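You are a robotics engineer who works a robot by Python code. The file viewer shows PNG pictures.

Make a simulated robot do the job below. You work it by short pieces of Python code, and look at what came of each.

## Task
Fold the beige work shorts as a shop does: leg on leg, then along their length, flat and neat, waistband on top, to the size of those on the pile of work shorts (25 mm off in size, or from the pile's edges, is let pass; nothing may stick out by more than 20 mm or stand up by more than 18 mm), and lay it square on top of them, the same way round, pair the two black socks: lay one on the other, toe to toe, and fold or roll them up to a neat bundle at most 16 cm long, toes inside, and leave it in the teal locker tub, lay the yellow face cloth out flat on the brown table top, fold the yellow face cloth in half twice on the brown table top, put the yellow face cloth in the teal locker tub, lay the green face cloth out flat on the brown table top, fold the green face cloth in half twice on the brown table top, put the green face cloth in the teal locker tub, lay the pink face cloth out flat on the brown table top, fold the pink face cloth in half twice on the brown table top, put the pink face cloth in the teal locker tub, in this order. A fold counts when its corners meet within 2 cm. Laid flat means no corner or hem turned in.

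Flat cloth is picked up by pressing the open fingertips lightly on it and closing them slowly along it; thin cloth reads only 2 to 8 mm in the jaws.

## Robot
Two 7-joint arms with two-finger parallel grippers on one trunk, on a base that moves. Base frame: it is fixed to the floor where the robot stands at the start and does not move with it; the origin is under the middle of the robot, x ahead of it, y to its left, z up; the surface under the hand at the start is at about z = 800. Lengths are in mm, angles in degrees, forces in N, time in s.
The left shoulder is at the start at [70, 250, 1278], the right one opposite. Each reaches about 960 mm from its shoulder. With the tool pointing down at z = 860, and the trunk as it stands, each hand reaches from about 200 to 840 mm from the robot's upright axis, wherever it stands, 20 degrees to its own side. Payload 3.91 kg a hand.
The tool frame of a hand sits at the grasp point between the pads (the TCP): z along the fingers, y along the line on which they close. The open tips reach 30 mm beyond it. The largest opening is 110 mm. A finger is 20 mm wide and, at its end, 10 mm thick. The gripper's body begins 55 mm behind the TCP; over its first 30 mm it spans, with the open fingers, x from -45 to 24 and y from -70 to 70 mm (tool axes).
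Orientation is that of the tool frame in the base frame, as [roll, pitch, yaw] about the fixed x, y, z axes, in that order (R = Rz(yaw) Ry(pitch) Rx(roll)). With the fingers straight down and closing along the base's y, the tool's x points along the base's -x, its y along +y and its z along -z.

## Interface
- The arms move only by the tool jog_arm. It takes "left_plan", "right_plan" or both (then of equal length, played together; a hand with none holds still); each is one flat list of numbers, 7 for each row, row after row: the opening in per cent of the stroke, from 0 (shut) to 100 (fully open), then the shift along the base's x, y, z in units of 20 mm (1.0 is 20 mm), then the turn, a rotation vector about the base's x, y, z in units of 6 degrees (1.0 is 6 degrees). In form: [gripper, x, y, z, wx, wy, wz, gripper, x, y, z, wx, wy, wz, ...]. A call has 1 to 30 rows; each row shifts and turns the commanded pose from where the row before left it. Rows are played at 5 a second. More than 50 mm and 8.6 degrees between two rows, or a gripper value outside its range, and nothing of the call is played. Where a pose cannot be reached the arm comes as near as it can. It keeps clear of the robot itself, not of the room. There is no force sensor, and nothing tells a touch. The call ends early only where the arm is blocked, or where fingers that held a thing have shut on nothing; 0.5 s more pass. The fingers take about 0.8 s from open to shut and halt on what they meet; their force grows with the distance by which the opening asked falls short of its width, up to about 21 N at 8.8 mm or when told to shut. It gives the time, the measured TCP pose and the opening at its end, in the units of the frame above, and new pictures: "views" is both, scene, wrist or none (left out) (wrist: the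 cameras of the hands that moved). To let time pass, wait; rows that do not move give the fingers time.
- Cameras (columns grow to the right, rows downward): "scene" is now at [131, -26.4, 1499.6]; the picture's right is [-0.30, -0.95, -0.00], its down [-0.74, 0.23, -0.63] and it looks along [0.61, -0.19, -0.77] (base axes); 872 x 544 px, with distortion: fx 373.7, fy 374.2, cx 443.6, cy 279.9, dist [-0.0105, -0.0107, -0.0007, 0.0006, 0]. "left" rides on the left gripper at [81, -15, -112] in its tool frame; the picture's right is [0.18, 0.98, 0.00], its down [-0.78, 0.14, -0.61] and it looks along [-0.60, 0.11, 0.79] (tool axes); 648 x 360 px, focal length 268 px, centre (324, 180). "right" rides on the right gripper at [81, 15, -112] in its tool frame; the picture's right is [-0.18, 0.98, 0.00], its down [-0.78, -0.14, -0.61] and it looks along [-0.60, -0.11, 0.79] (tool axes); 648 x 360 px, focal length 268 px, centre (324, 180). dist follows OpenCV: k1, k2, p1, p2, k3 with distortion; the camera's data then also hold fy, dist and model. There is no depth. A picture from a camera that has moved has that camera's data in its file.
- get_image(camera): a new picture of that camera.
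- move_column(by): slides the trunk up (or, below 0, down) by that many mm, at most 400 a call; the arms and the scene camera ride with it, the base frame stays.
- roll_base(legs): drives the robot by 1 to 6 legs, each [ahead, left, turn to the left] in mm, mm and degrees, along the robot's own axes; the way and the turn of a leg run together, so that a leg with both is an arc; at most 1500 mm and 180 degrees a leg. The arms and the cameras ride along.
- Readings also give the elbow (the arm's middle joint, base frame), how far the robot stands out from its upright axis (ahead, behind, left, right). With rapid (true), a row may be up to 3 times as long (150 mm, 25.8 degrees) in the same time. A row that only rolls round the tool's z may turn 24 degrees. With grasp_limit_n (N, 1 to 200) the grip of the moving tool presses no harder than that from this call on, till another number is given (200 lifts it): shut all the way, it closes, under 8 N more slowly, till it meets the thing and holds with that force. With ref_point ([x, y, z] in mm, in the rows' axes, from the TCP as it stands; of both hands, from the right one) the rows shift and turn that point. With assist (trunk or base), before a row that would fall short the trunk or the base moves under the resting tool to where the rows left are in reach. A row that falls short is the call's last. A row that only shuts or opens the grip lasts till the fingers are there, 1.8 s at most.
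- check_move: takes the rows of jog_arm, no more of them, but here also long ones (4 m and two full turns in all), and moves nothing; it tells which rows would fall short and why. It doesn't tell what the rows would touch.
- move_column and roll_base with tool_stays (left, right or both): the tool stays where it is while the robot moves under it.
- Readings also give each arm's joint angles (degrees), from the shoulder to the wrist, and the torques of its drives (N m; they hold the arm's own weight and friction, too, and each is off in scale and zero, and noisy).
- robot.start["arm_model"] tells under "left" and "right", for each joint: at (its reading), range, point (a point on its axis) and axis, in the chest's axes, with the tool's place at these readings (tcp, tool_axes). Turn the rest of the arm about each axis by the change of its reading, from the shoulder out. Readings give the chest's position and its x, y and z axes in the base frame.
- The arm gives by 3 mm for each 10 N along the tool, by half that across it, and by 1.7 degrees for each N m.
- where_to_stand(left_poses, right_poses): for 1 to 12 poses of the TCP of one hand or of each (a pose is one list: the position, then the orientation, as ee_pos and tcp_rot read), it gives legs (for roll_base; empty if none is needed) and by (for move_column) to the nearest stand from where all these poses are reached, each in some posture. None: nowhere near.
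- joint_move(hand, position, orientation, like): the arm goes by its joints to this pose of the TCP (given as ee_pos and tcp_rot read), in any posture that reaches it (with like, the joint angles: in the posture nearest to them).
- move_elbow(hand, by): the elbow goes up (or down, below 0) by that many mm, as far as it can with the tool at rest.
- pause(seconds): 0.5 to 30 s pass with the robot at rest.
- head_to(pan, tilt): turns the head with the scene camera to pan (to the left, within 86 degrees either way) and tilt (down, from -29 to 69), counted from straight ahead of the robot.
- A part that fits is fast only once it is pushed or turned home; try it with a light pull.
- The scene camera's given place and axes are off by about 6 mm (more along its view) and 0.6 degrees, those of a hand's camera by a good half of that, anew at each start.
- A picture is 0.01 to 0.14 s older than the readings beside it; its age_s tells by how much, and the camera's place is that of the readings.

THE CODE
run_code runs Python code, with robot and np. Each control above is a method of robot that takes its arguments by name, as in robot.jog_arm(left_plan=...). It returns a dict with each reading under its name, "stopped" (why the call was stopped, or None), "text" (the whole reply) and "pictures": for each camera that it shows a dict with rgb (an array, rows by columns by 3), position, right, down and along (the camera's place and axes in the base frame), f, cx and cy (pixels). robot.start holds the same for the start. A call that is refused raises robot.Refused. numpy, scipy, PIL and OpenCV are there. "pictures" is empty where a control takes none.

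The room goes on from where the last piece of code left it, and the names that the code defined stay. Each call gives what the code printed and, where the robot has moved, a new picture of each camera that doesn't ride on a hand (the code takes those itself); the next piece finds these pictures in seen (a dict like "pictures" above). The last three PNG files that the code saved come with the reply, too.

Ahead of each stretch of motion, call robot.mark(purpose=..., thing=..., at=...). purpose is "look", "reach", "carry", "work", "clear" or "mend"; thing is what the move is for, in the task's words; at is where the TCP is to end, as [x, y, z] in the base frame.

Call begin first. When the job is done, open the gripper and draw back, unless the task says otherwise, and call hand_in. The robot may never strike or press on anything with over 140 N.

Request:
begin()

```text
The code runs in /workdir/runs/start0.
t: 0.0
left_ee_pos: [344.7, 41.4, 1105.8]
left_tcp_rot: [-179.6, 0.0, 180.0]
left_gripper_width: 110.0
left_joint angles: [152.1, -4.4, -140.0, 133.7, 145.3, -25.4, 69.9]
left_joint torques: [14.59, 7.45, 2.56, -3.8, 0.21, 0.1, 0.01]
left_elbow: [270.2, 207.0, 1623.1]
right_ee_pos: [488.5, -376.7, 1140.0]
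right_tcp_rot: [-179.7, 0.3, -179.8]
right_gripper_width: 110.0
right_joint angles: [-28.8, 127.3, 19.8, 117.3, -66.2, 64.0, -142.4]
right_joint torques: [13.18, 9.49, 7.51, -3.71, -0.08, -0.05, -0.07]
right_elbow: [206.0, -563.9, 1487.0]
trunk travel left (down, up): [-713.0, 227.0]
robot x, y, heading: [-0.6, -1.2, 0.2]
stands out: [540.0, 290.0, 310.0, 650.0]
chest position: [3.7, -1.9, 1278.0]
chest axes: [[1.0, 0.0, -0.0029], [0.0, 1.0, 0.0016], [0.0029, -0.0016, 1.0]]
head pan, tilt: [-17.5, 50.4]
at 0 s; pictures: scene
```

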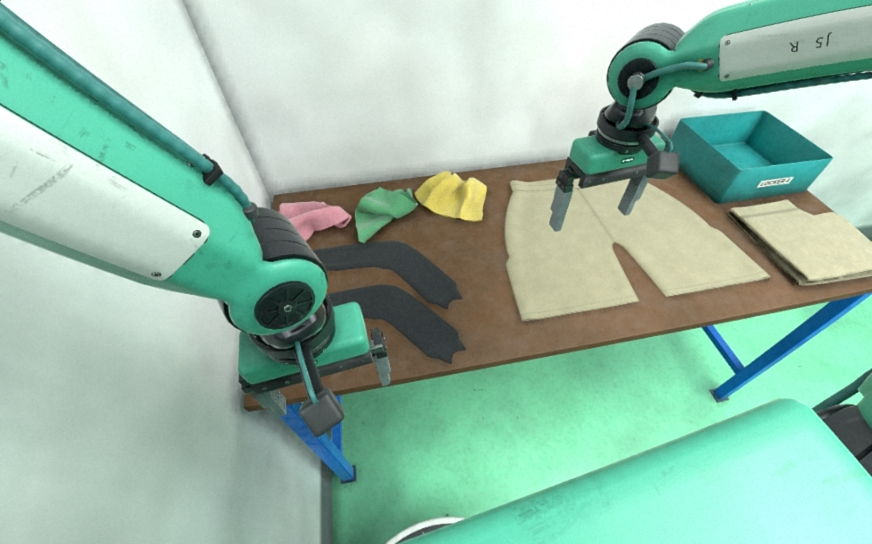

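```python
import numpy as np, cv2, json
from PIL import Image
print(robot.start.keys())
print({k:(v if k!='rgb' else v.shape) for k,v in robot.start['pictures']['scene'].items()})
print(robot.start['arm_model'])
for c in ['scene','left','right']:
    r=robot.get_image(camera=c)
    p=r['pictures'][c]
    print(c,{k:(v if k!='rgb' else v.shape) for k,v in p.items()})
    im=Image.fromarray(p['rgb'])
    im=im.resize((im.width*2,im.height*2),Image.LANCZOS)
    im.save(f'{c}.png')
print(r['text'])
print([x for x in dir(robot) if not x.startswith('_')])
```

```text
dict_keys(['stopped', 'text', 't', 'left_ee_pos', 'left_tcp_rot', 'left_gripper_width', 'left_joint angles', 'left_joint torques', 'left_elbow', 'right_ee_pos', 'right_tcp_rot', 'right_gripper_width', 'right_joint angles', 'right_joint torques', 'right_elbow', 'trunk travel left (down, up)', 'robot x, y, heading', 'stands out', 'chest position', 'chest axes', 'head pan, tilt', 'pictures', 'arm_model'])
{'position': array([ 131. ,  -26.4, 1499.6]), 'right': array([-2.999e-01, -9.540e-01, -6.000e-04]), 'down': array([-0.7371,  0.2321, -0.6346]), 'along': array([ 0.6055, -0.1898, -0.7728]), 'f': 373.7, 'cx': 443.6, 'cy': 279.9, 'fy': 374.2, 'dist': array([-0.0105, -0.0107, -0.0007,  0.0006,  0.    ]), 'model': 'radial', 'age_s': 0.125, 'rgb': (544, 872, 3)}
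{'left': {'at': [152.06, -4.38, -139.99, 133.72, 145.25, -25.42, 69.95], 'range': [[-66.0, 170.0], [-23.0, 147.0], [-147.0, 147.0], [2.0, 144.0], [-164.0, 164.0], [-115.0, 115.0], [-172.0, 172.0]], 'point': [[66.3, 176.4, 0.2], [66.3, 252.0, 0.1], [122.1, 243.0, 106.0], [265.3, 209.1, 345.1], [299.0, 150.4, 245.9], [337.3, 46.8, 19.9], [337.6, 46.3, -35.1]], 'axis': [[0.0, -1.0, 0.0016], [-0.8848, 0.0007, 0.466], [-0.4646, 0.0751, -0.8823], [0.5961, 0.7633, -0.249], [-0.1521, 0.4119, 0.8985], [-0.9391, -0.3435, -0.0015], [-0.0052, 0.0098, 0.9999]], 'slides': [False, False, False, False, False, False, False], 'tcp': [338.3, 44.9, -170.1], 'tool_axes': [[-1.0, -0.0007, -0.0052], [-0.0006, 1.0, -0.0098], [0.0052, -0.0098, -0.9999]]}, 'right': {'at': [-28.77, 127.34, 19.75, 117.33, -66.15, 63.96, -142.44], 'range': [[-66.0, 170.0], [-23.0, 147.0], [-147.0, 147.0], [2.0, 144.0], [-164.0, 164.0], [-115.0, 115.0], [-172.0, 172.0]], 'point': [[66.3, -172.4, 0.8], [66.3, -248.0, 0.9], [101.2, -343.3, 65.0], [201.6, -561.6, 210.1], [300.2, -509.1, 166.0], [480.1, -371.7, 56.3], [480.6, -372.1, 1.3]], 'axis': [[0.0, -1.0, 0.0016], [-0.8779, 0.0008, 0.4788], [0.2904, -0.7942, 0.5337], [0.0616, 0.5721, 0.8179], [0.715, 0.5465, -0.4361], [-0.6121, 0.7907, -0.0127], [0.0102, -0.0081, -0.9999]], 'slides': [False, False, False, False, False, False, False], 'tcp': [482.0, -373.2, -133.7], 'tool_axes': [[-0.9999, -0.0032, -0.0102], [-0.0031, 1.0, -0.0081], [0.0102, -0.0081, -0.9999]]}}
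scene {'position': array([ 131. ,  -26.4, 1499.6]), 'right': array([-2.999e-01, -9.540e-01, -6.000e-04]), 'down': array([-0.7371,  0.2321, -0.6346]), 'along': array([ 0.6055, -0.1898, -0.7728]), 'f': 373.7, 'cx': 443.6, 'cy': 279.9, 'fy': 374.2, 'dist': array([-0.0105, -0.0107, -0.0007,  0.0006,  0.    ]), 'model': 'radial', 'age_s': 0.125, 'rgb': (544, 872, 3)}
left {'position': array([ 263. ,   27.4, 1218. ]), 'right': array([-0.1787,  0.9839, -0.0067]), 'down': array([0.7762, 0.1452, 0.6135]), 'along': array([ 0.6046,  0.1044, -0.7897]), 'f': 268.3, 'cx': 324.0, 'cy': 180.0, 'age_s': 0.13, 'rgb': (360, 648, 3)}
right {'position': array([ 407.5, -361. , 1251.5]), 'right': array([ 0.1751,  0.9845, -0.0047]), 'down': array([ 0.7735, -0.1346,  0.6194]), 'along': array([ 0.6091, -0.1121, -0.7851]), 'f': 268.3, 'cx': 324.0, 'cy': 180.0, 'age_s': 0.125, 'rgb': (360, 648, 3)}
taken
['Refused', 'start']
at 0 s; pictures: scene.png, left.png, right.png
```

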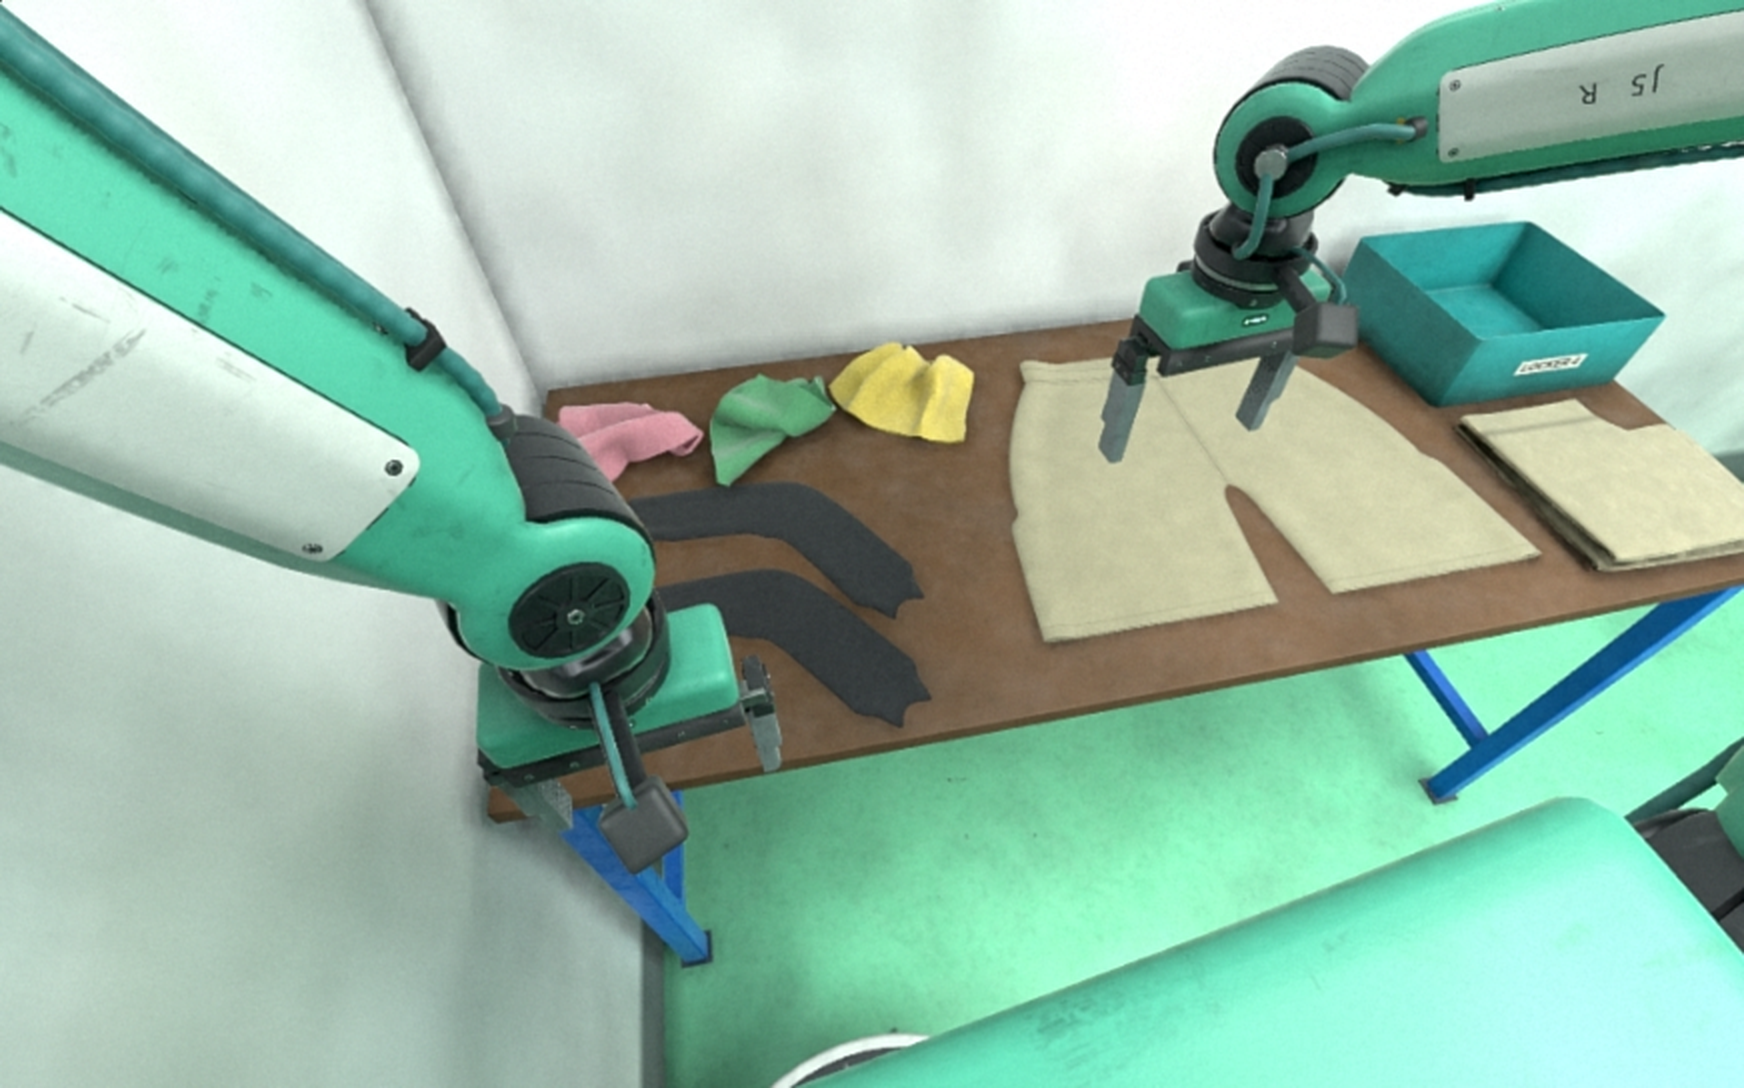

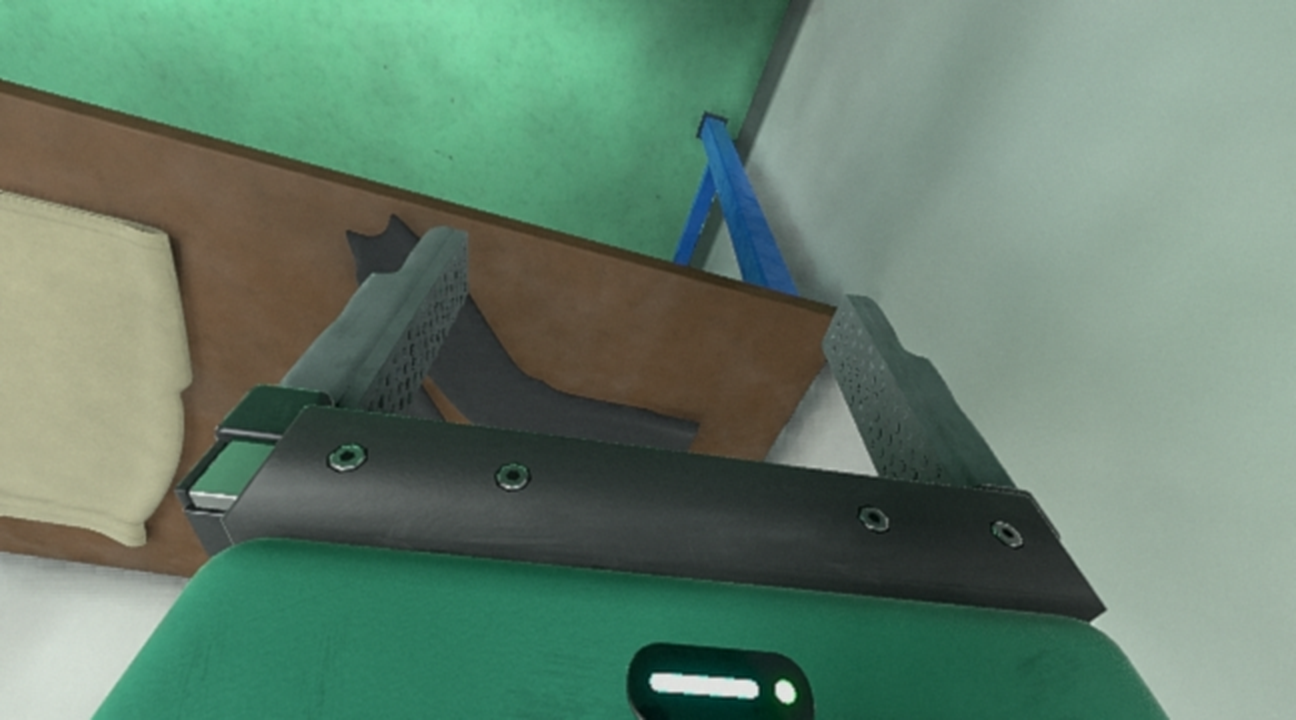

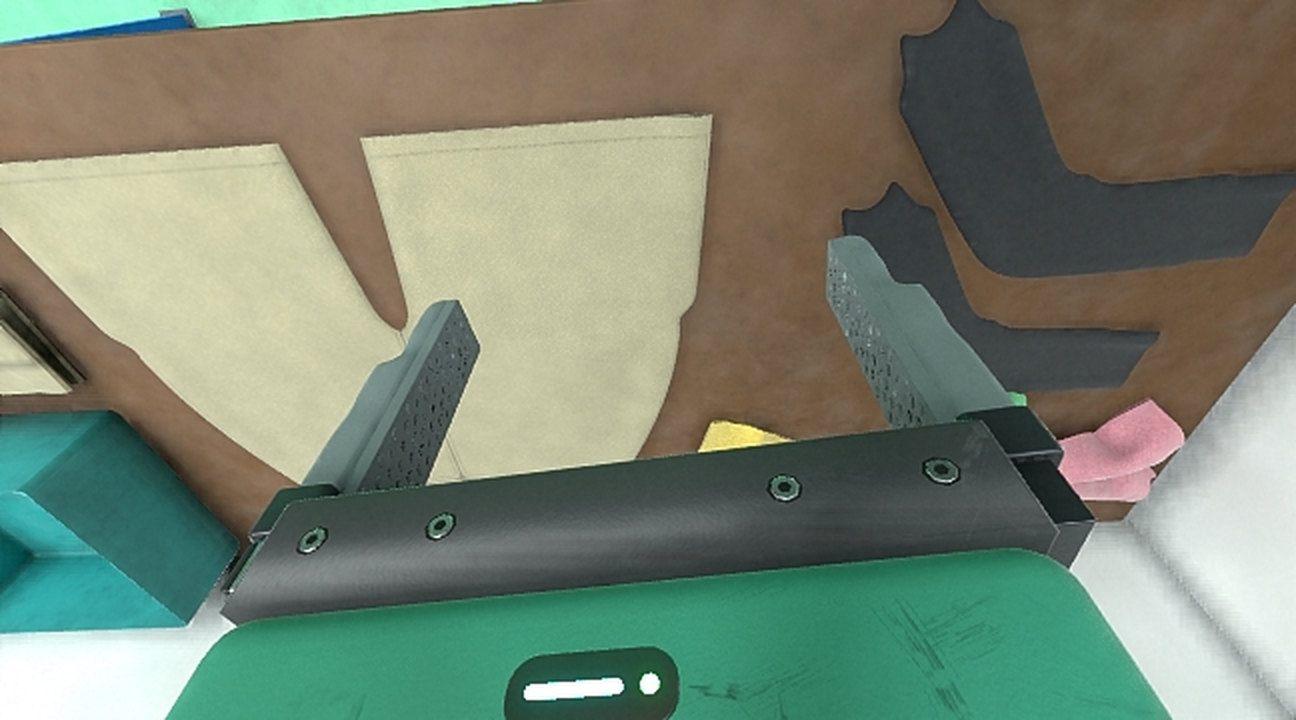

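```python
from scipy.spatial.transform import Rotation as Rot
from PIL import ImageDraw
def KD(p):
    K=np.array([[p['f'],0,p['cx']],[0,p.get('fy',p['f']),p['cy']],[0,0,1.]])
    D=np.array(p.get('dist',np.zeros(5)),float)
    return K,D
def CR(p):
    R=np.array([p['right'],p['down'],p['along']],float)
    u,s,vt=np.linalg.svd(R); return u@vt
def ray(p,u,v):
    K,D=KD(p)
    n=cv2.undistortPoints(np.array([[[u,v]]],float),K,D)[0,0]
    d=CR(p).T@np.array([n[0],n[1],1.])
    return np.array(p['position'],float),d/np.linalg.norm(d)
def bp(p,u,v,z=800.):
    o,d=ray(p,u,v); return o+d*(z-o[2])/d[2]
def proj(p,P):
    P=np.asarray(P,float).reshape(-1,3)
    c=(P-np.array(p['position']))@CR(p).T
    K,D=KD(p)
    z=np.where(c[:,2]>1,c[:,2],np.nan)
    x=c[:,0]/z;y=c[:,1]/z;r2=x*x+y*y
    k=1+D[0]*r2+D[1]*r2*r2+D[4]*r2**3
    xd=x*k+2*D[2]*x*y+D[3]*(r2+2*x*x); yd=y*k+D[2]*(r2+2*y*y)+2*D[3]*x*y
    uv=np.stack([K[0,0]*xd+K[0,2],K[1,1]*yd+K[1,2]],1)
    uv[r2>3.5]=np.nan
    return uv
def tri(obs):
    A=np.zeros((3,3));b=np.zeros(3);rs=[]
    for p,u,v in obs:
        o,d=ray(p,u,v);M=np.eye(3)-np.outer(d,d);A+=M;b+=M@o;rs.append((o,M))
    X=np.linalg.solve(A,b)
    return X,[float(np.linalg.norm(M@(X-o))) for o,M in rs]
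def ortho(p,x0,x1,y0,y1,z=800.,s=1.0,name=None,grid=50,pts=None):
    # picture up = +x, picture right = -y ; s px per mm
    H=int((x1-x0)*s);W=int((y1-y0)*s)
    X=x1-(np.arange(H)+.5)/s;Y=y1-(np.arange(W)+.5)/s
    XX,YY=np.meshgrid(X,Y,indexing='ij')
    uv=proj(p,np.stack([XX.ravel(),YY.ravel(),np.full(XX.size,z)],1))
    uv=np.nan_to_num(uv,nan=-100).astype(np.float32).reshape(H,W,2)
    im=cv2.remap(p['rgb'],uv[...,0],uv[...,1],cv2.INTER_CUBIC)
    if name:
        I=Image.fromarray(im);d=ImageDraw.Draw(I,'RGBA')
        if grid:
            for x in np.arange(np.ceil(x0/grid)*grid,x1,grid):
                d.line([(0,(x1-x)*s),(W,(x1-x)*s)],fill=(0,0,255,60));d.text((2,(x1-x)*s),str(int(x)),fill=(255,0,0,255))
            for y in np.arange(np.ceil(y0/grid)*grid,y1,grid):
                d.line([((y1-y)*s,0),((y1-y)*s,H)],fill=(0,0,255,60));d.text(((y1-y)*s+2,2),str(int(y)),fill=(255,0,0,255))
        if pts is not None:
            for q in pts:
                a,b=(y1-q[1])*s,(x1-q[0])*s
                d.ellipse([a-3,b-3,a+3,b+3],outline=(255,0,0,255))
        I.save(name)
    return im
def pic(c): return robot.get_image(camera=c)['pictures'][c]
def crop(p,u0,v0,u1,v1,s,name):
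    I=Image.fromarray(p['rgb'][v0:v1,u0:u1]).resize((int((u1-u0)*s),int((v1-v0)*s)),Image.BICUBIC);I.save(name)
S0=pic('scene');L0=pic('left');R0=pic('right')
ortho(S0,300,1200,-1400,400,name='o1.png',grid=100)
ortho(R0,300,1200,-1400,400,name='o2.png',grid=100)
print(tri([(S0,1046/2,641/2),(R0,711/2,115/2),(L0,168/2,234/2)]))
print(tri([(S0,1277/2,602/2),(R0,361/2,138/2)]))
print(tri([(S0,1333/2,593/2),(R0,279/2,144/2)]))
print(tri([(S0,900/2,727/2),(L0,394/2,214/2)]))
print(tri([(S0,931/2,699/2),(L0,347/2,232/2),(R0,903/2,37/2)]))
```

```text
(array([ 521.29727972, -333.85867331,  800.36607001]), [6.022435784005821, 2.884185396228394, 3.518160444493499])
(array([ 496.25392983, -630.0057406 ,  774.77834092]), [1.6599169201572055, 1.6599169201572106])
(array([ 489.13654176, -706.4811242 ,  770.44546543]), [2.5029843150696904, 2.502984315069616])
(array([ 461.09815298, -141.8083226 ,  814.77343177]), [3.6422506744089493, 3.642250674408942])
(array([ 494.74180337, -188.98205625,  794.0200313 ]), [6.240675790582055, 4.3675566187214825, 2.1373537739221415])
at 0 s; pictures: o1.png, o2.png
```

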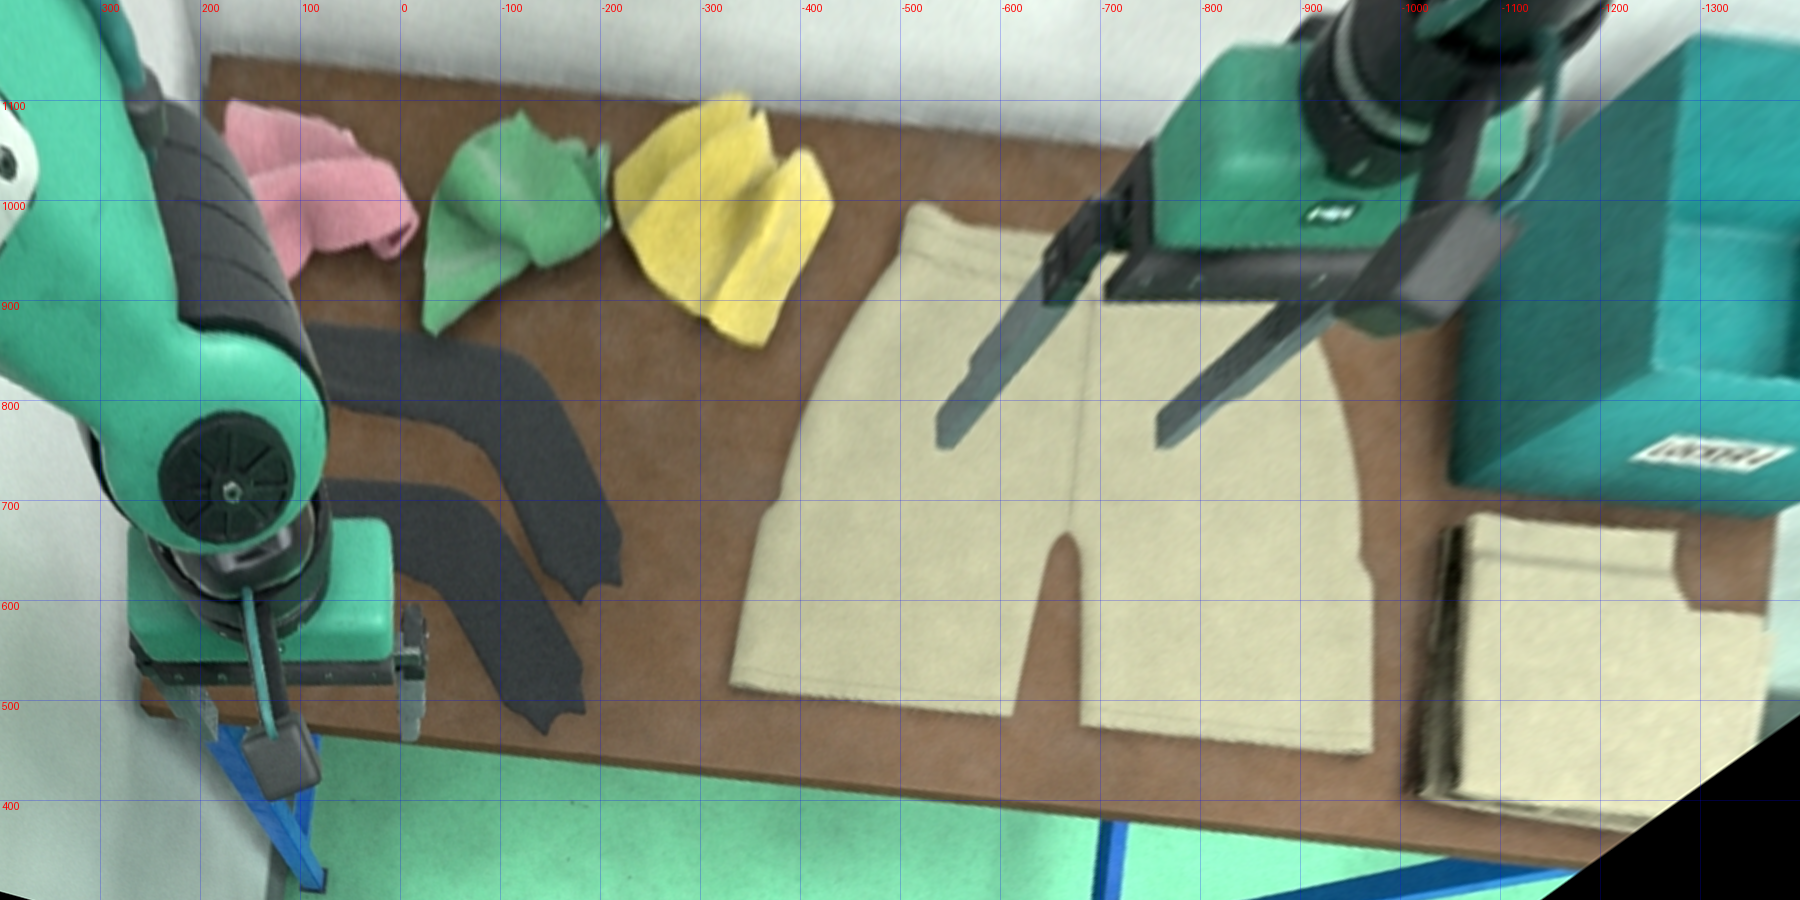

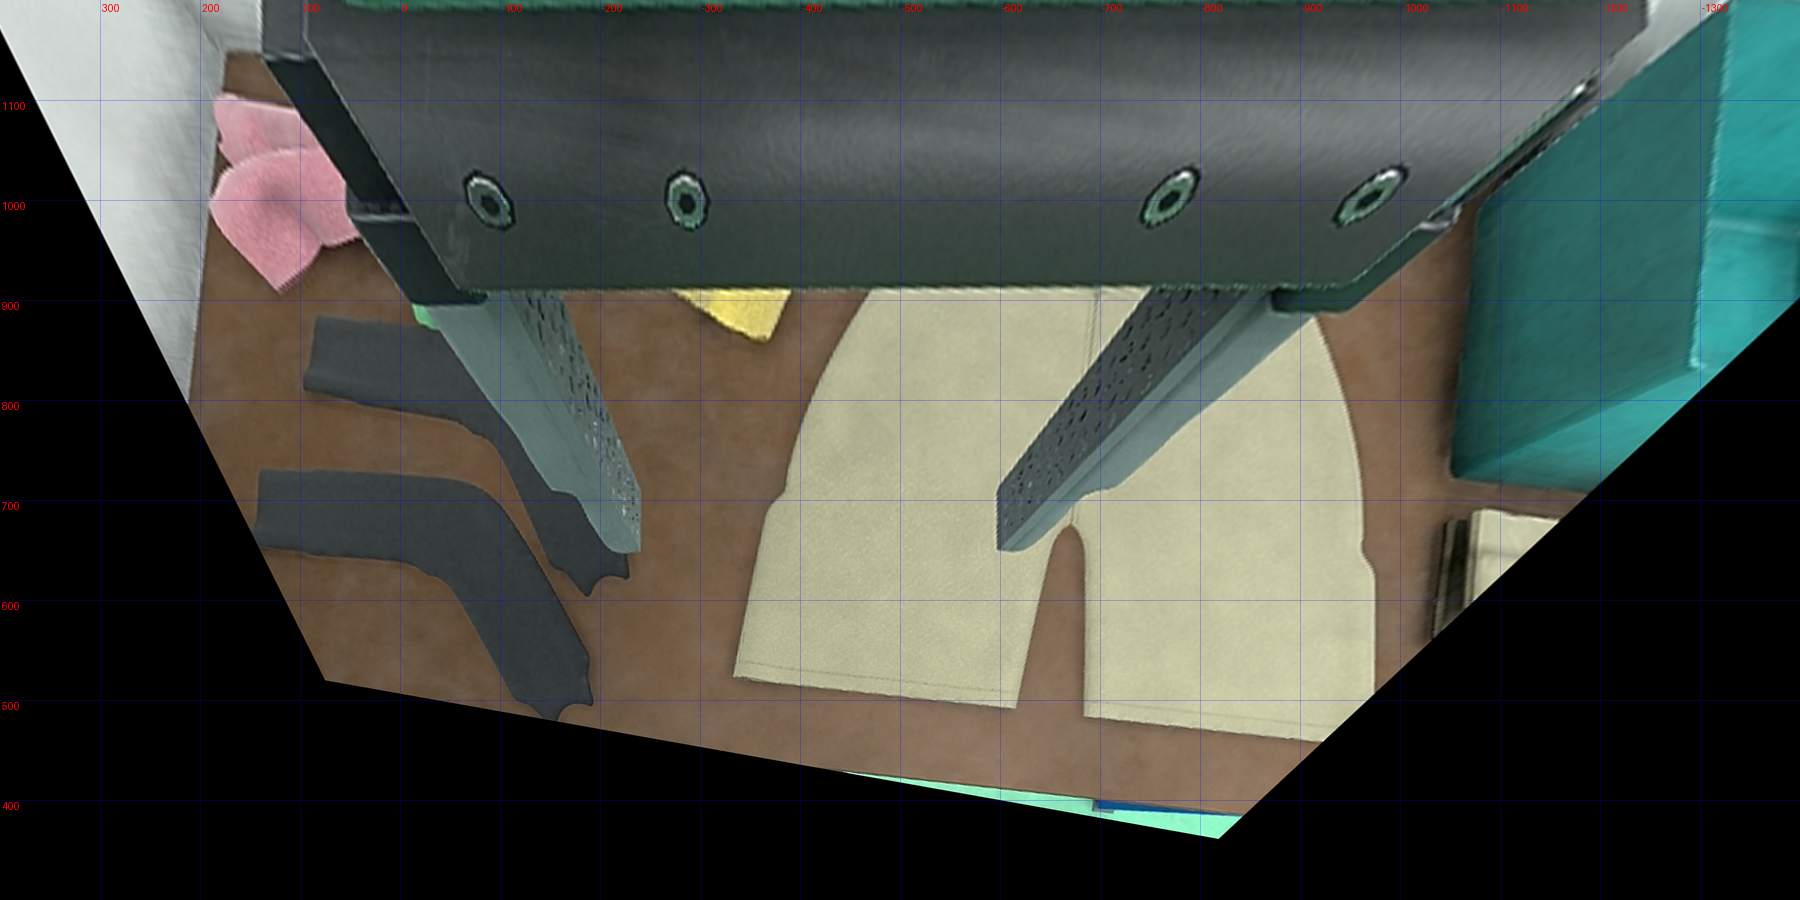

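```python
for z in (0,150,300,450): print(z,bp(S0,440,519,z).round(),bp(S0,390,541,z).round())
print('wall base',bp(S0,333,500,0).round(),bp(S0,333,543,0).round(), 'leg',bp(S0,348,476,0).round(),bp(S0,720,396,0).round())
dn=[180,0,180]
def wts(**k):
    r=robot.where_to_stand(**k); print(r['text']); return r
wts(left_poses=[[520,-345,830]+dn,[455,-960,830]+dn],right_poses=[[970,-520,830]+dn,[940,-870,830]+dn])
wts(right_poses=[[520,-345,830]+dn,[455,-960,830]+dn],left_poses=[[970,-520,830]+dn,[940,-870,830]+dn])
wts(left_poses=[[1050,-600,830]+dn])
wts(left_poses=[[1100,-600,830]+dn],right_poses=[[1070,-900,830]+dn])
```

```text
0 [301. -66.   0.] [290. 111.   0.]
150 [284. -62. 150.] [274.  98. 150.]
300 [267. -58. 300.] [258.  84. 300.]
450 [250. -54. 450.] [242.  70. 450.]
wall base [467. 277.   0.] [340. 294.   0.] leg [529. 215.   0.] [  362. -1306.     0.]
legs: [[300.0, -825.0, 0.0], [0.0, 0.0, 60.0]]
by: -700.0
legs: None
by: None
legs: [[450.0, -450.0, 0.0], [0.0, 0.0, -15.0]]
by: -100.0
legs: [[450.0, -450.0, 0.0], [0.0, 0.0, -15.0]]
by: -200.0
at 0 s; pictures: scene
```

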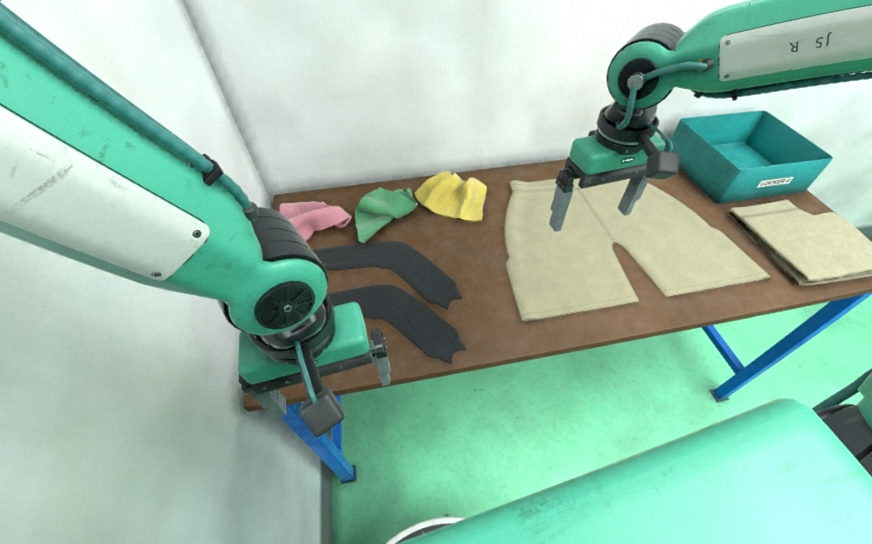

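```python
robot.mark(purpose='look',thing='pile of work shorts and the floor to the right',at=[488,-377,1140])
r=robot.head_to(pan=-55,tilt=50)
S1=pic('scene')
ortho(S1,250,1100,-1500,-600,s=1.5,name='o1.png',grid=100)
crop(S1,300,60,700,360,4,'c.png')
print(r['text'])
```

```text
t: 1.4
left_ee_pos: [344.6, 41.1, 1105.5]
left_tcp_rot: [-179.7, -0.1, -180.0]
left_gripper_width: 110.0
left_joint angles: [152.0, -4.4, -139.9, 133.7, 145.3, -25.5, 70.0]
left_joint torques: [14.22, 7.08, 2.89, -3.56, 0.24, 0.05, 0.03]
left_elbow: [270.0, 206.2, 1622.0]
right_ee_pos: [488.5, -377.0, 1139.7]
right_tcp_rot: [-179.8, 0.2, -179.8]
right_gripper_width: 110.0
right_joint angles: [-28.8, 127.3, 19.7, 117.3, -66.1, 64.0, -142.5]
right_joint torques: [13.55, 9.81, 6.59, -3.47, -0.1, -0.06, -0.14]
right_elbow: [206.0, -563.9, 1485.9]
trunk travel left (down, up): [-713.0, 227.0]
robot x, y, heading: [-0.6, -1.2, 0.2]
stands out: [540.0, 290.0, 310.0, 650.0]
chest position: [3.7, -1.9, 1278.0]
chest axes: [[1.0, 0.0, -0.0029], [0.0, 1.0, 0.0016], [0.0029, -0.0016, 1.0]]
head pan, tilt: [-54.9, 50.0]
at 1 s; pictures: scene, o1.png, c.png
```

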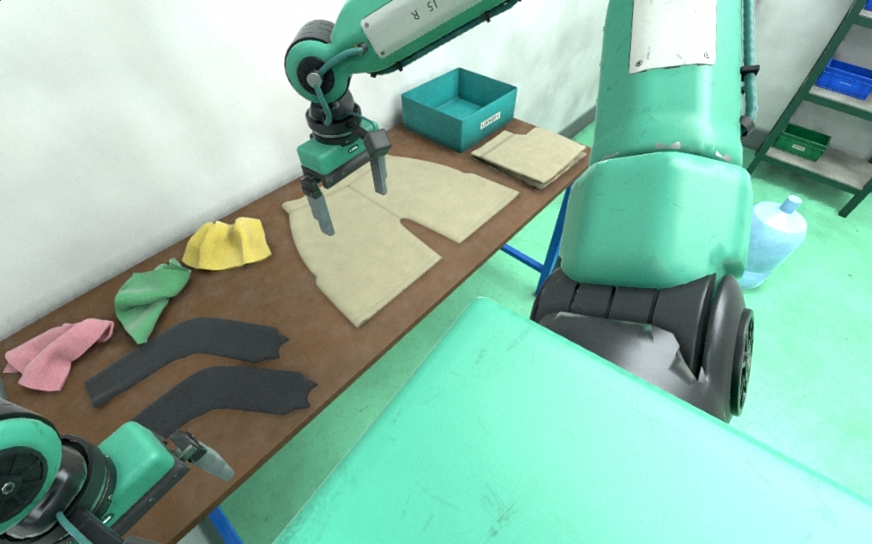

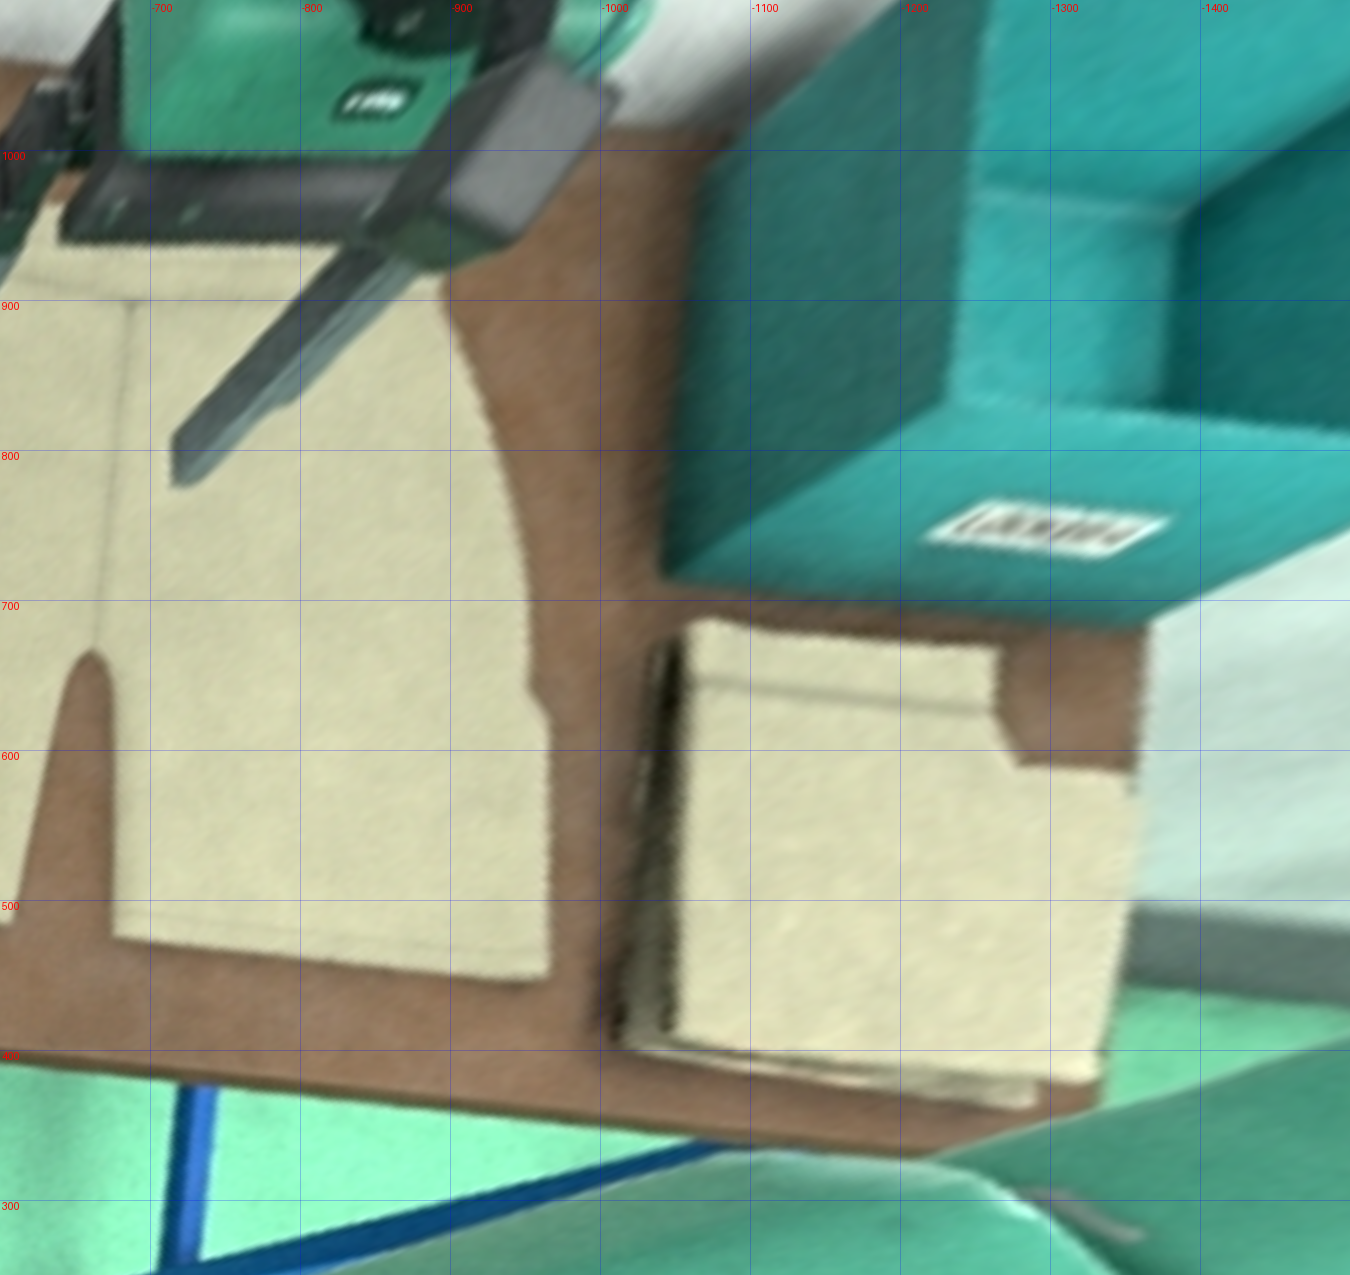

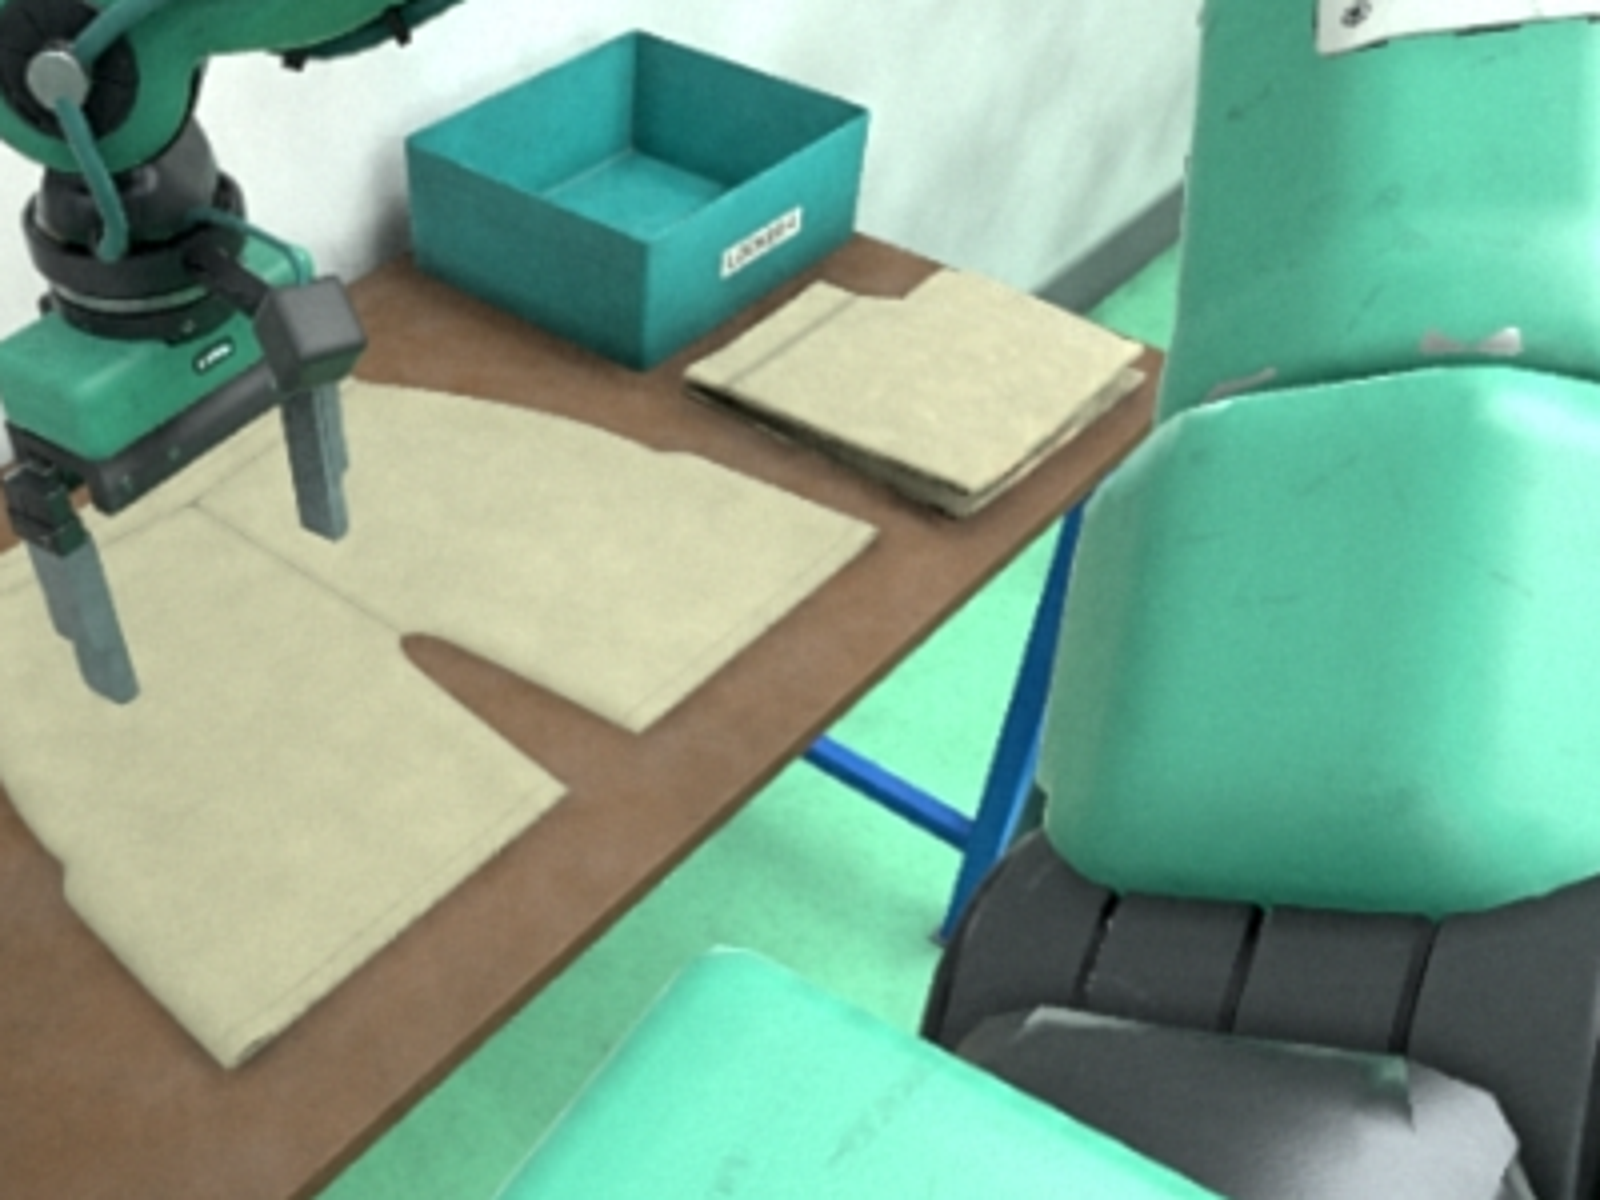

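```python
print('bottle',bp(S1,750,288,0).round(),'shelf',bp(S1,843,216,0).round(),bp(S1,748,172,0).round())
TH=np.radians(-6.0)
RT=Rot.from_euler('z',TH)
def T2B(a,b,z=0): return RT.apply([a,b,z])
def B2T(P): return RT.inv().apply(np.asarray(P,float))
DOWN=Rot.from_euler('xyz',[180,0,180],degrees=True)
def ORI(yaw=0,fwd=0,side=0):
    # table axes: yaw about z; fwd>0 fingers lean away from robot; side>0 fingers lean to the left
    return RT*Rot.from_euler('x',side,degrees=True)*Rot.from_euler('y',-fwd,degrees=True)*Rot.from_euler('z',yaw,degrees=True)*DOWN
print(ORI(0,20,0).apply([0,0,1]),ORI(0,0,20).apply([0,0,1]))
ST={}
def upd(r):
    for k,v in r.items():
        if k not in('pictures','text'): ST[k]=v
    return r
upd(robot.start);upd(r)
def meas(h): return np.array(ST[h+'_ee_pos'],float),Rot.from_euler('xyz',ST[h+'_tcp_rot'],degrees=True)
def emu(P,R,stand,dz=0):
    # pose as seen from the present stand, were the robot at stand (a,b,heading in table axes) with the trunk shifted by dz
    x,y,hd=ST['robot x, y, heading']
    Q=Rot.from_euler('z',hd-(stand[2]-6),degrees=True)
    return Q.apply(P-T2B(stand[0],stand[1]))+np.array([x,y,-dz]),Q*R
def chk(plans,stand=None,dz=0):
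    kw={}
    for h,ws in plans.items():
        p,R=meas(h);rows=[]
        for P,Q in ws:
            if stand is not None: P,Q=emu(P,Q,stand,dz)
            rows+=[100]+list((P-p)/20)+list(np.degrees((Q*R.inv()).as_rotvec())/6);p,R=P,Q
        kw[h+'_plan']=[float(x) for x in rows]
    t=robot.check_move(**kw)['text'];print(t);return t
for stand,dz in (((200,-470,10),-100),((200,-470,6),0)):
    chk({'left':[(T2B(575,-300,930),ORI()),(T2B(575,-300,828),ORI()),(T2B(575,-450,1030),ORI())],
     'right':[(T2B(1005,-425,930),ORI(0,15)),(T2B(1005,-425,828),ORI(0,15)),(T2B(1005,-480,950),ORI(0,15))]},stand,dz)
for stand,dz in (((200,-750,10),-100),((200,-800,10),-100)):
    chk({'left':[(T2B(575,-730,1030),ORI()),(T2B(575,-850,930),ORI(0,0,20)),(T2B(575,-920,835),ORI(0,0,40))],
     'right':[(T2B(1005,-720,950),ORI(0,15)),(T2B(1005,-760,900),ORI(0,15,20)),(T2B(1005,-790,835),ORI(0,15,40))]},stand,dz)
```

```text
bottle [ -515. -1966.     0.] shelf [ -941. -2973.     0.] [ -361. -3128.     0.]
[ 0.34014652 -0.03575084 -0.93969262] [ 0.03575084  0.34014652 -0.93969262]
right hand would fall short: row 1, 2, 3 (row 1: joint 1, 2 at its end (1 is at the shoulder); short by 192.0 mm and 8.0 degrees; another posture of the arm reaches the last pose; with assist the robot looks for a place from which the rows are in reach)
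right hand would fall short: row 1, 2, 3 (row 1: joint 1, 2 at its end (1 is at the shoulder); short by 271.0 mm and 8.0 degrees; another posture of the arm reaches the last pose; with assist the robot looks for a place from which the rows are in reach)
left hand would fall short: row 3 (row 3: the arm would meet the robot's body; short by 64.0 mm and 11.0 degrees; no clear posture reaches the last pose from here; it does with the base -71.0 mm ahead and -71.0 to the left; it does with the tool turned by [-30.0, 5.0, 0.0] degrees about the base axes; with assist the robot looks for a place from which the rows are in reach)
right hand would fall short: row 1, 2, 3 (row 1: joint 1, 2 at its end (1 is at the shoulder); short by 174.0 mm and 7.0 degrees; another posture of the arm reaches the last pose; with assist the robot looks for a place from which the rows are in reach)
left hand would fall short: row 3 (row 3: the arm would meet the robot's body; short by 23.0 mm and 4.0 degrees; no clear posture reaches the last pose from here; it does with the base -71.0 mm ahead and -71.0 to the left; it does with the tool turned by [-15.0, 3.0, 0.0] degrees about the base axes; with assist the robot looks for a place from which the rows are in reach)
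right hand would fall short: row 1, 2, 3 (row 1: joint 1, 2 at its end (1 is at the shoulder); short by 214.0 mm and 8.0 degrees; another posture of the arm reaches the last pose; with assist the robot looks for a place from which the rows are in reach)
at 1 s; pictures: scene
```

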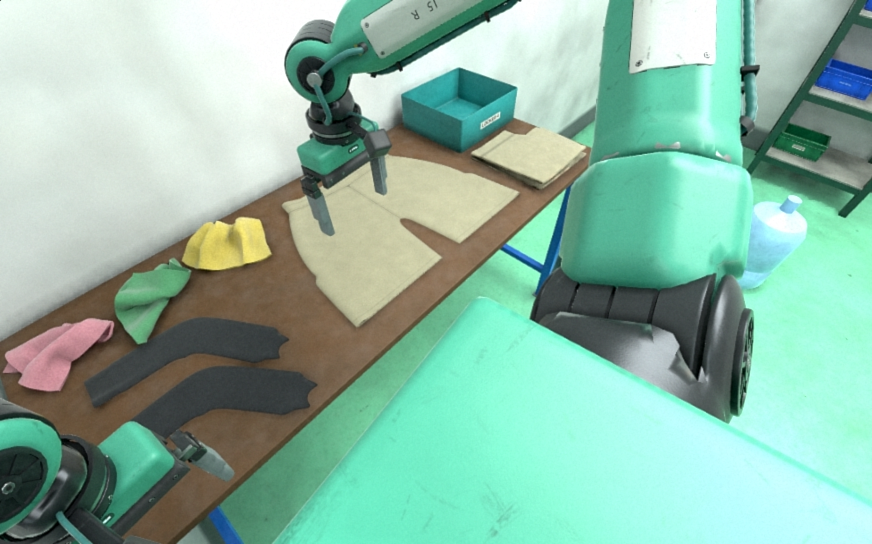

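```python
from scipy.optimize import least_squares
AM=robot.start['arm_model']
def rodr(ax,t):
    x,y,z=ax;K=np.array([[0,-z,y],[z,0,-x],[-y,x,0]]);return np.eye(3)+np.sin(t)*K+(1-np.cos(t))*K@K
_M={h:dict(at=np.array(AM[h]['at']),pt=np.array(AM[h]['point']),ax=np.array([np.array(a)/np.linalg.norm(a) for a in AM[h]['axis']]),rg=np.array(AM[h]['range']),tcp=np.array(AM[h]['tcp']),R=np.array(AM[h]['tool_axes']).T) for h in('left','right')}
def fk(h,q):
    m=_M[h];R=np.eye(3);t=np.zeros(3);pts=[]
    for i in range(7):
        pts.append(R@m['pt'][i]+t)
        Ri=rodr(m['ax'][i],np.radians(q[i]-m['at'][i]));t=t+R@(m['pt'][i]-Ri@m['pt'][i]);R=R@Ri
    return R@m['tcp']+t,R@m['R'],np.array(pts)
def tochest(P,R,stand=None,cz=None):
    if stand is None:
        x,y,hd=ST['robot x, y, heading']
    else:
        x,y,_=T2B(stand[0],stand[1]);hd=stand[2]-6
    if cz is None: cz=ST['chest position'][2]
    Q=Rot.from_euler('z',-hd,degrees=True)
    return Q.apply(P-np.array([x,y,cz]))-np.array([4,0,0]),Q*R
def ik(h,P,R,q0,w=0.02):
    m=_M[h];q0=np.clip(np.array(q0,float),m['rg'][:,0]+3.1,m['rg'][:,1]-3.1)
    def f(q):
        p,r,_=fk(h,q)
        return np.r_[p-P,np.degrees((Rot.from_matrix(r)*R.inv()).as_rotvec())*4,w*(q-q0)]
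    s=least_squares(f,q0,bounds=(m['rg'][:,0]+3,m['rg'][:,1]-3),max_nfev=60)
    return s.x,np.linalg.norm(s.fun[:6])
def track(h,ws,q0,stand=None,cz=None):
    q=q0
    for P,R in ws:
        p,r=tochest(P,R,stand,cz);q,e=ik(h,p,r,q);pts=fk(h,q)[2]
        print(h,B2T(P).round(),'q',q.round(),'err',round(e,1),'elbow',pts[3].round(),'wrist',pts[5].round())
    return q
for q0 in ([70,40,-60,60,0,60,0],[90,40,-100,60,0,-60,0],[90,40,100,60,0,60,0],[70,40,60,60,0,-60,0]):
    for h,P in (('right',[600,-150,-250]),('left',[450,250,-250])):
        q,e=ik(h,np.array(P),DOWN,q0);print(h,q.round(),round(e,1),fk(h,q)[2][3].round())
```

```text
right [ 85.  35. -93.  96.  86. -85.  61.] 0.0 [ 404. -462.  -26.]
left [ 86.  58. -96. 126.  83. -84.  68.] 0.0 [292. 583. -19.]
right [ 75.  35. -79.  96.  78. -94.  60.] 0.0 [ 397. -459.  -82.]
left [ 86.  58. -95. 126.  83. -84.  68.] 0.0 [292. 583. -19.]
right [110. -20. 144.  73.  58.  74. 146.] 124.0 [ 428. -122.  119.]
left [125. -20. 144. 122.  77.  55. 100.] 90.0 [385. 126. 208.]
right [  56.   27.  -51.   96.   61. -112.   53.] 0.0 [ 376. -416. -189.]
left [  43.   49.  -44.  126.   69. -112.   61.] 0.0 [ 264.  542. -192.]
at 1 s; pictures: none, as the robot has not moved
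```

```python
QN=[85,35,-93,96,86,-85,61]
st1=(220,-560,10);st2=(220,-840,10);cz=1200
qr=track('right',[(T2B(850,-450,1050),ORI(0,10)),(T2B(1000,-425,900),ORI(0,20)),(T2B(1000,-425,828),ORI(0,20)),(T2B(1000,-460,930),ORI(0,20))],QN,st1,cz)
qr=track('right',[(T2B(1000,-740,930),ORI(0,20)),(T2B(1000,-790,835),ORI(0,15,40))],qr,st2,cz)
ql=track('left',[(T2B(575,-300,930),ORI()),(T2B(575,-300,828),ORI()),(T2B(575,-450,1050),ORI())],ST['left_joint angles'],st1,cz)
ql=track('left',[(T2B(575,-730,1050),ORI()),(T2B(575,-920,835),ORI(0,-15,40))],ql,st2,cz)
for f in (0,-15,-25):
  chk({'left':[(T2B(575,-730,1030),ORI()),(T2B(575,-850,930),ORI(0,f/2,20)),(T2B(575,-920,835),ORI(0,f,40))]},st2,cz-1278)
```

```text
right [ 850. -450. 1050.] q [ 94.  15. -90.  85.  84. -89.  80.] err 0.0 elbow [ 456. -335.   28.] wrist [603.   5.  37.]
right [1000. -425.  900.] q [ 83.   2. -98.  49.  72. -69.  63.] err 0.0 elbow [ 463. -245.  -51.] wrist [ 723.    9. -121.]
right [1000. -425.  828.] q [  77.   -0. -100.   43.   70.  -63.   61.] err 0.0 elbow [ 456. -226.  -91.] wrist [ 724.    9. -193.]
right [1000. -460.  930.] q [ 86.   9. -98.  58.  73. -71.  64.] err 0.0 elbow [ 463. -289.  -32.] wrist [717. -26. -91.]
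right [1000. -740.  930.] q [ 86.   9. -98.  58.  73. -71.  64.] err 0.0 elbow [ 463. -289.  -32.] wrist [717. -26. -91.]
right [1000. -790.  835.] q [ 65.  25. -79.  63.  90. -41.  42.] err 0.0 elbow [ 404. -399. -153.] wrist [ 704. -194. -224.]
left [ 575. -300.  930.] q [ 123.   34. -144.  134.   88.  -48.   78.] err 0.0 elbow [359. 467. 169.] wrist [391. 194. -80.]
left [ 575. -300.  828.] q [ 105.   33. -144.  128.   70.  -47.   86.] err 0.0 elbow [400. 460.  77.] wrist [ 391.  194. -182.]
left [ 575. -450. 1050.] q [ 123.   21. -114.  130.  109.  -63.   87.] err 0.0 elbow [389. 380. 201.] wrist [365.  47.  40.]
left [ 575. -730. 1050.] q [ 123.   21. -114.  130.  109.  -63.   87.] err 0.0 elbow [389. 380. 201.] wrist [365.  47.  40.]
left [ 575. -920.  835.] q [  72.  -20. -108.   77.   93. -112.   99.] err 8.5 elbow [ 415.   97. -121.] wrist [ 361. -255. -221.]
every row is in reach
every row is in reach
every row is in reach
at 1 s; pictures: scene
```

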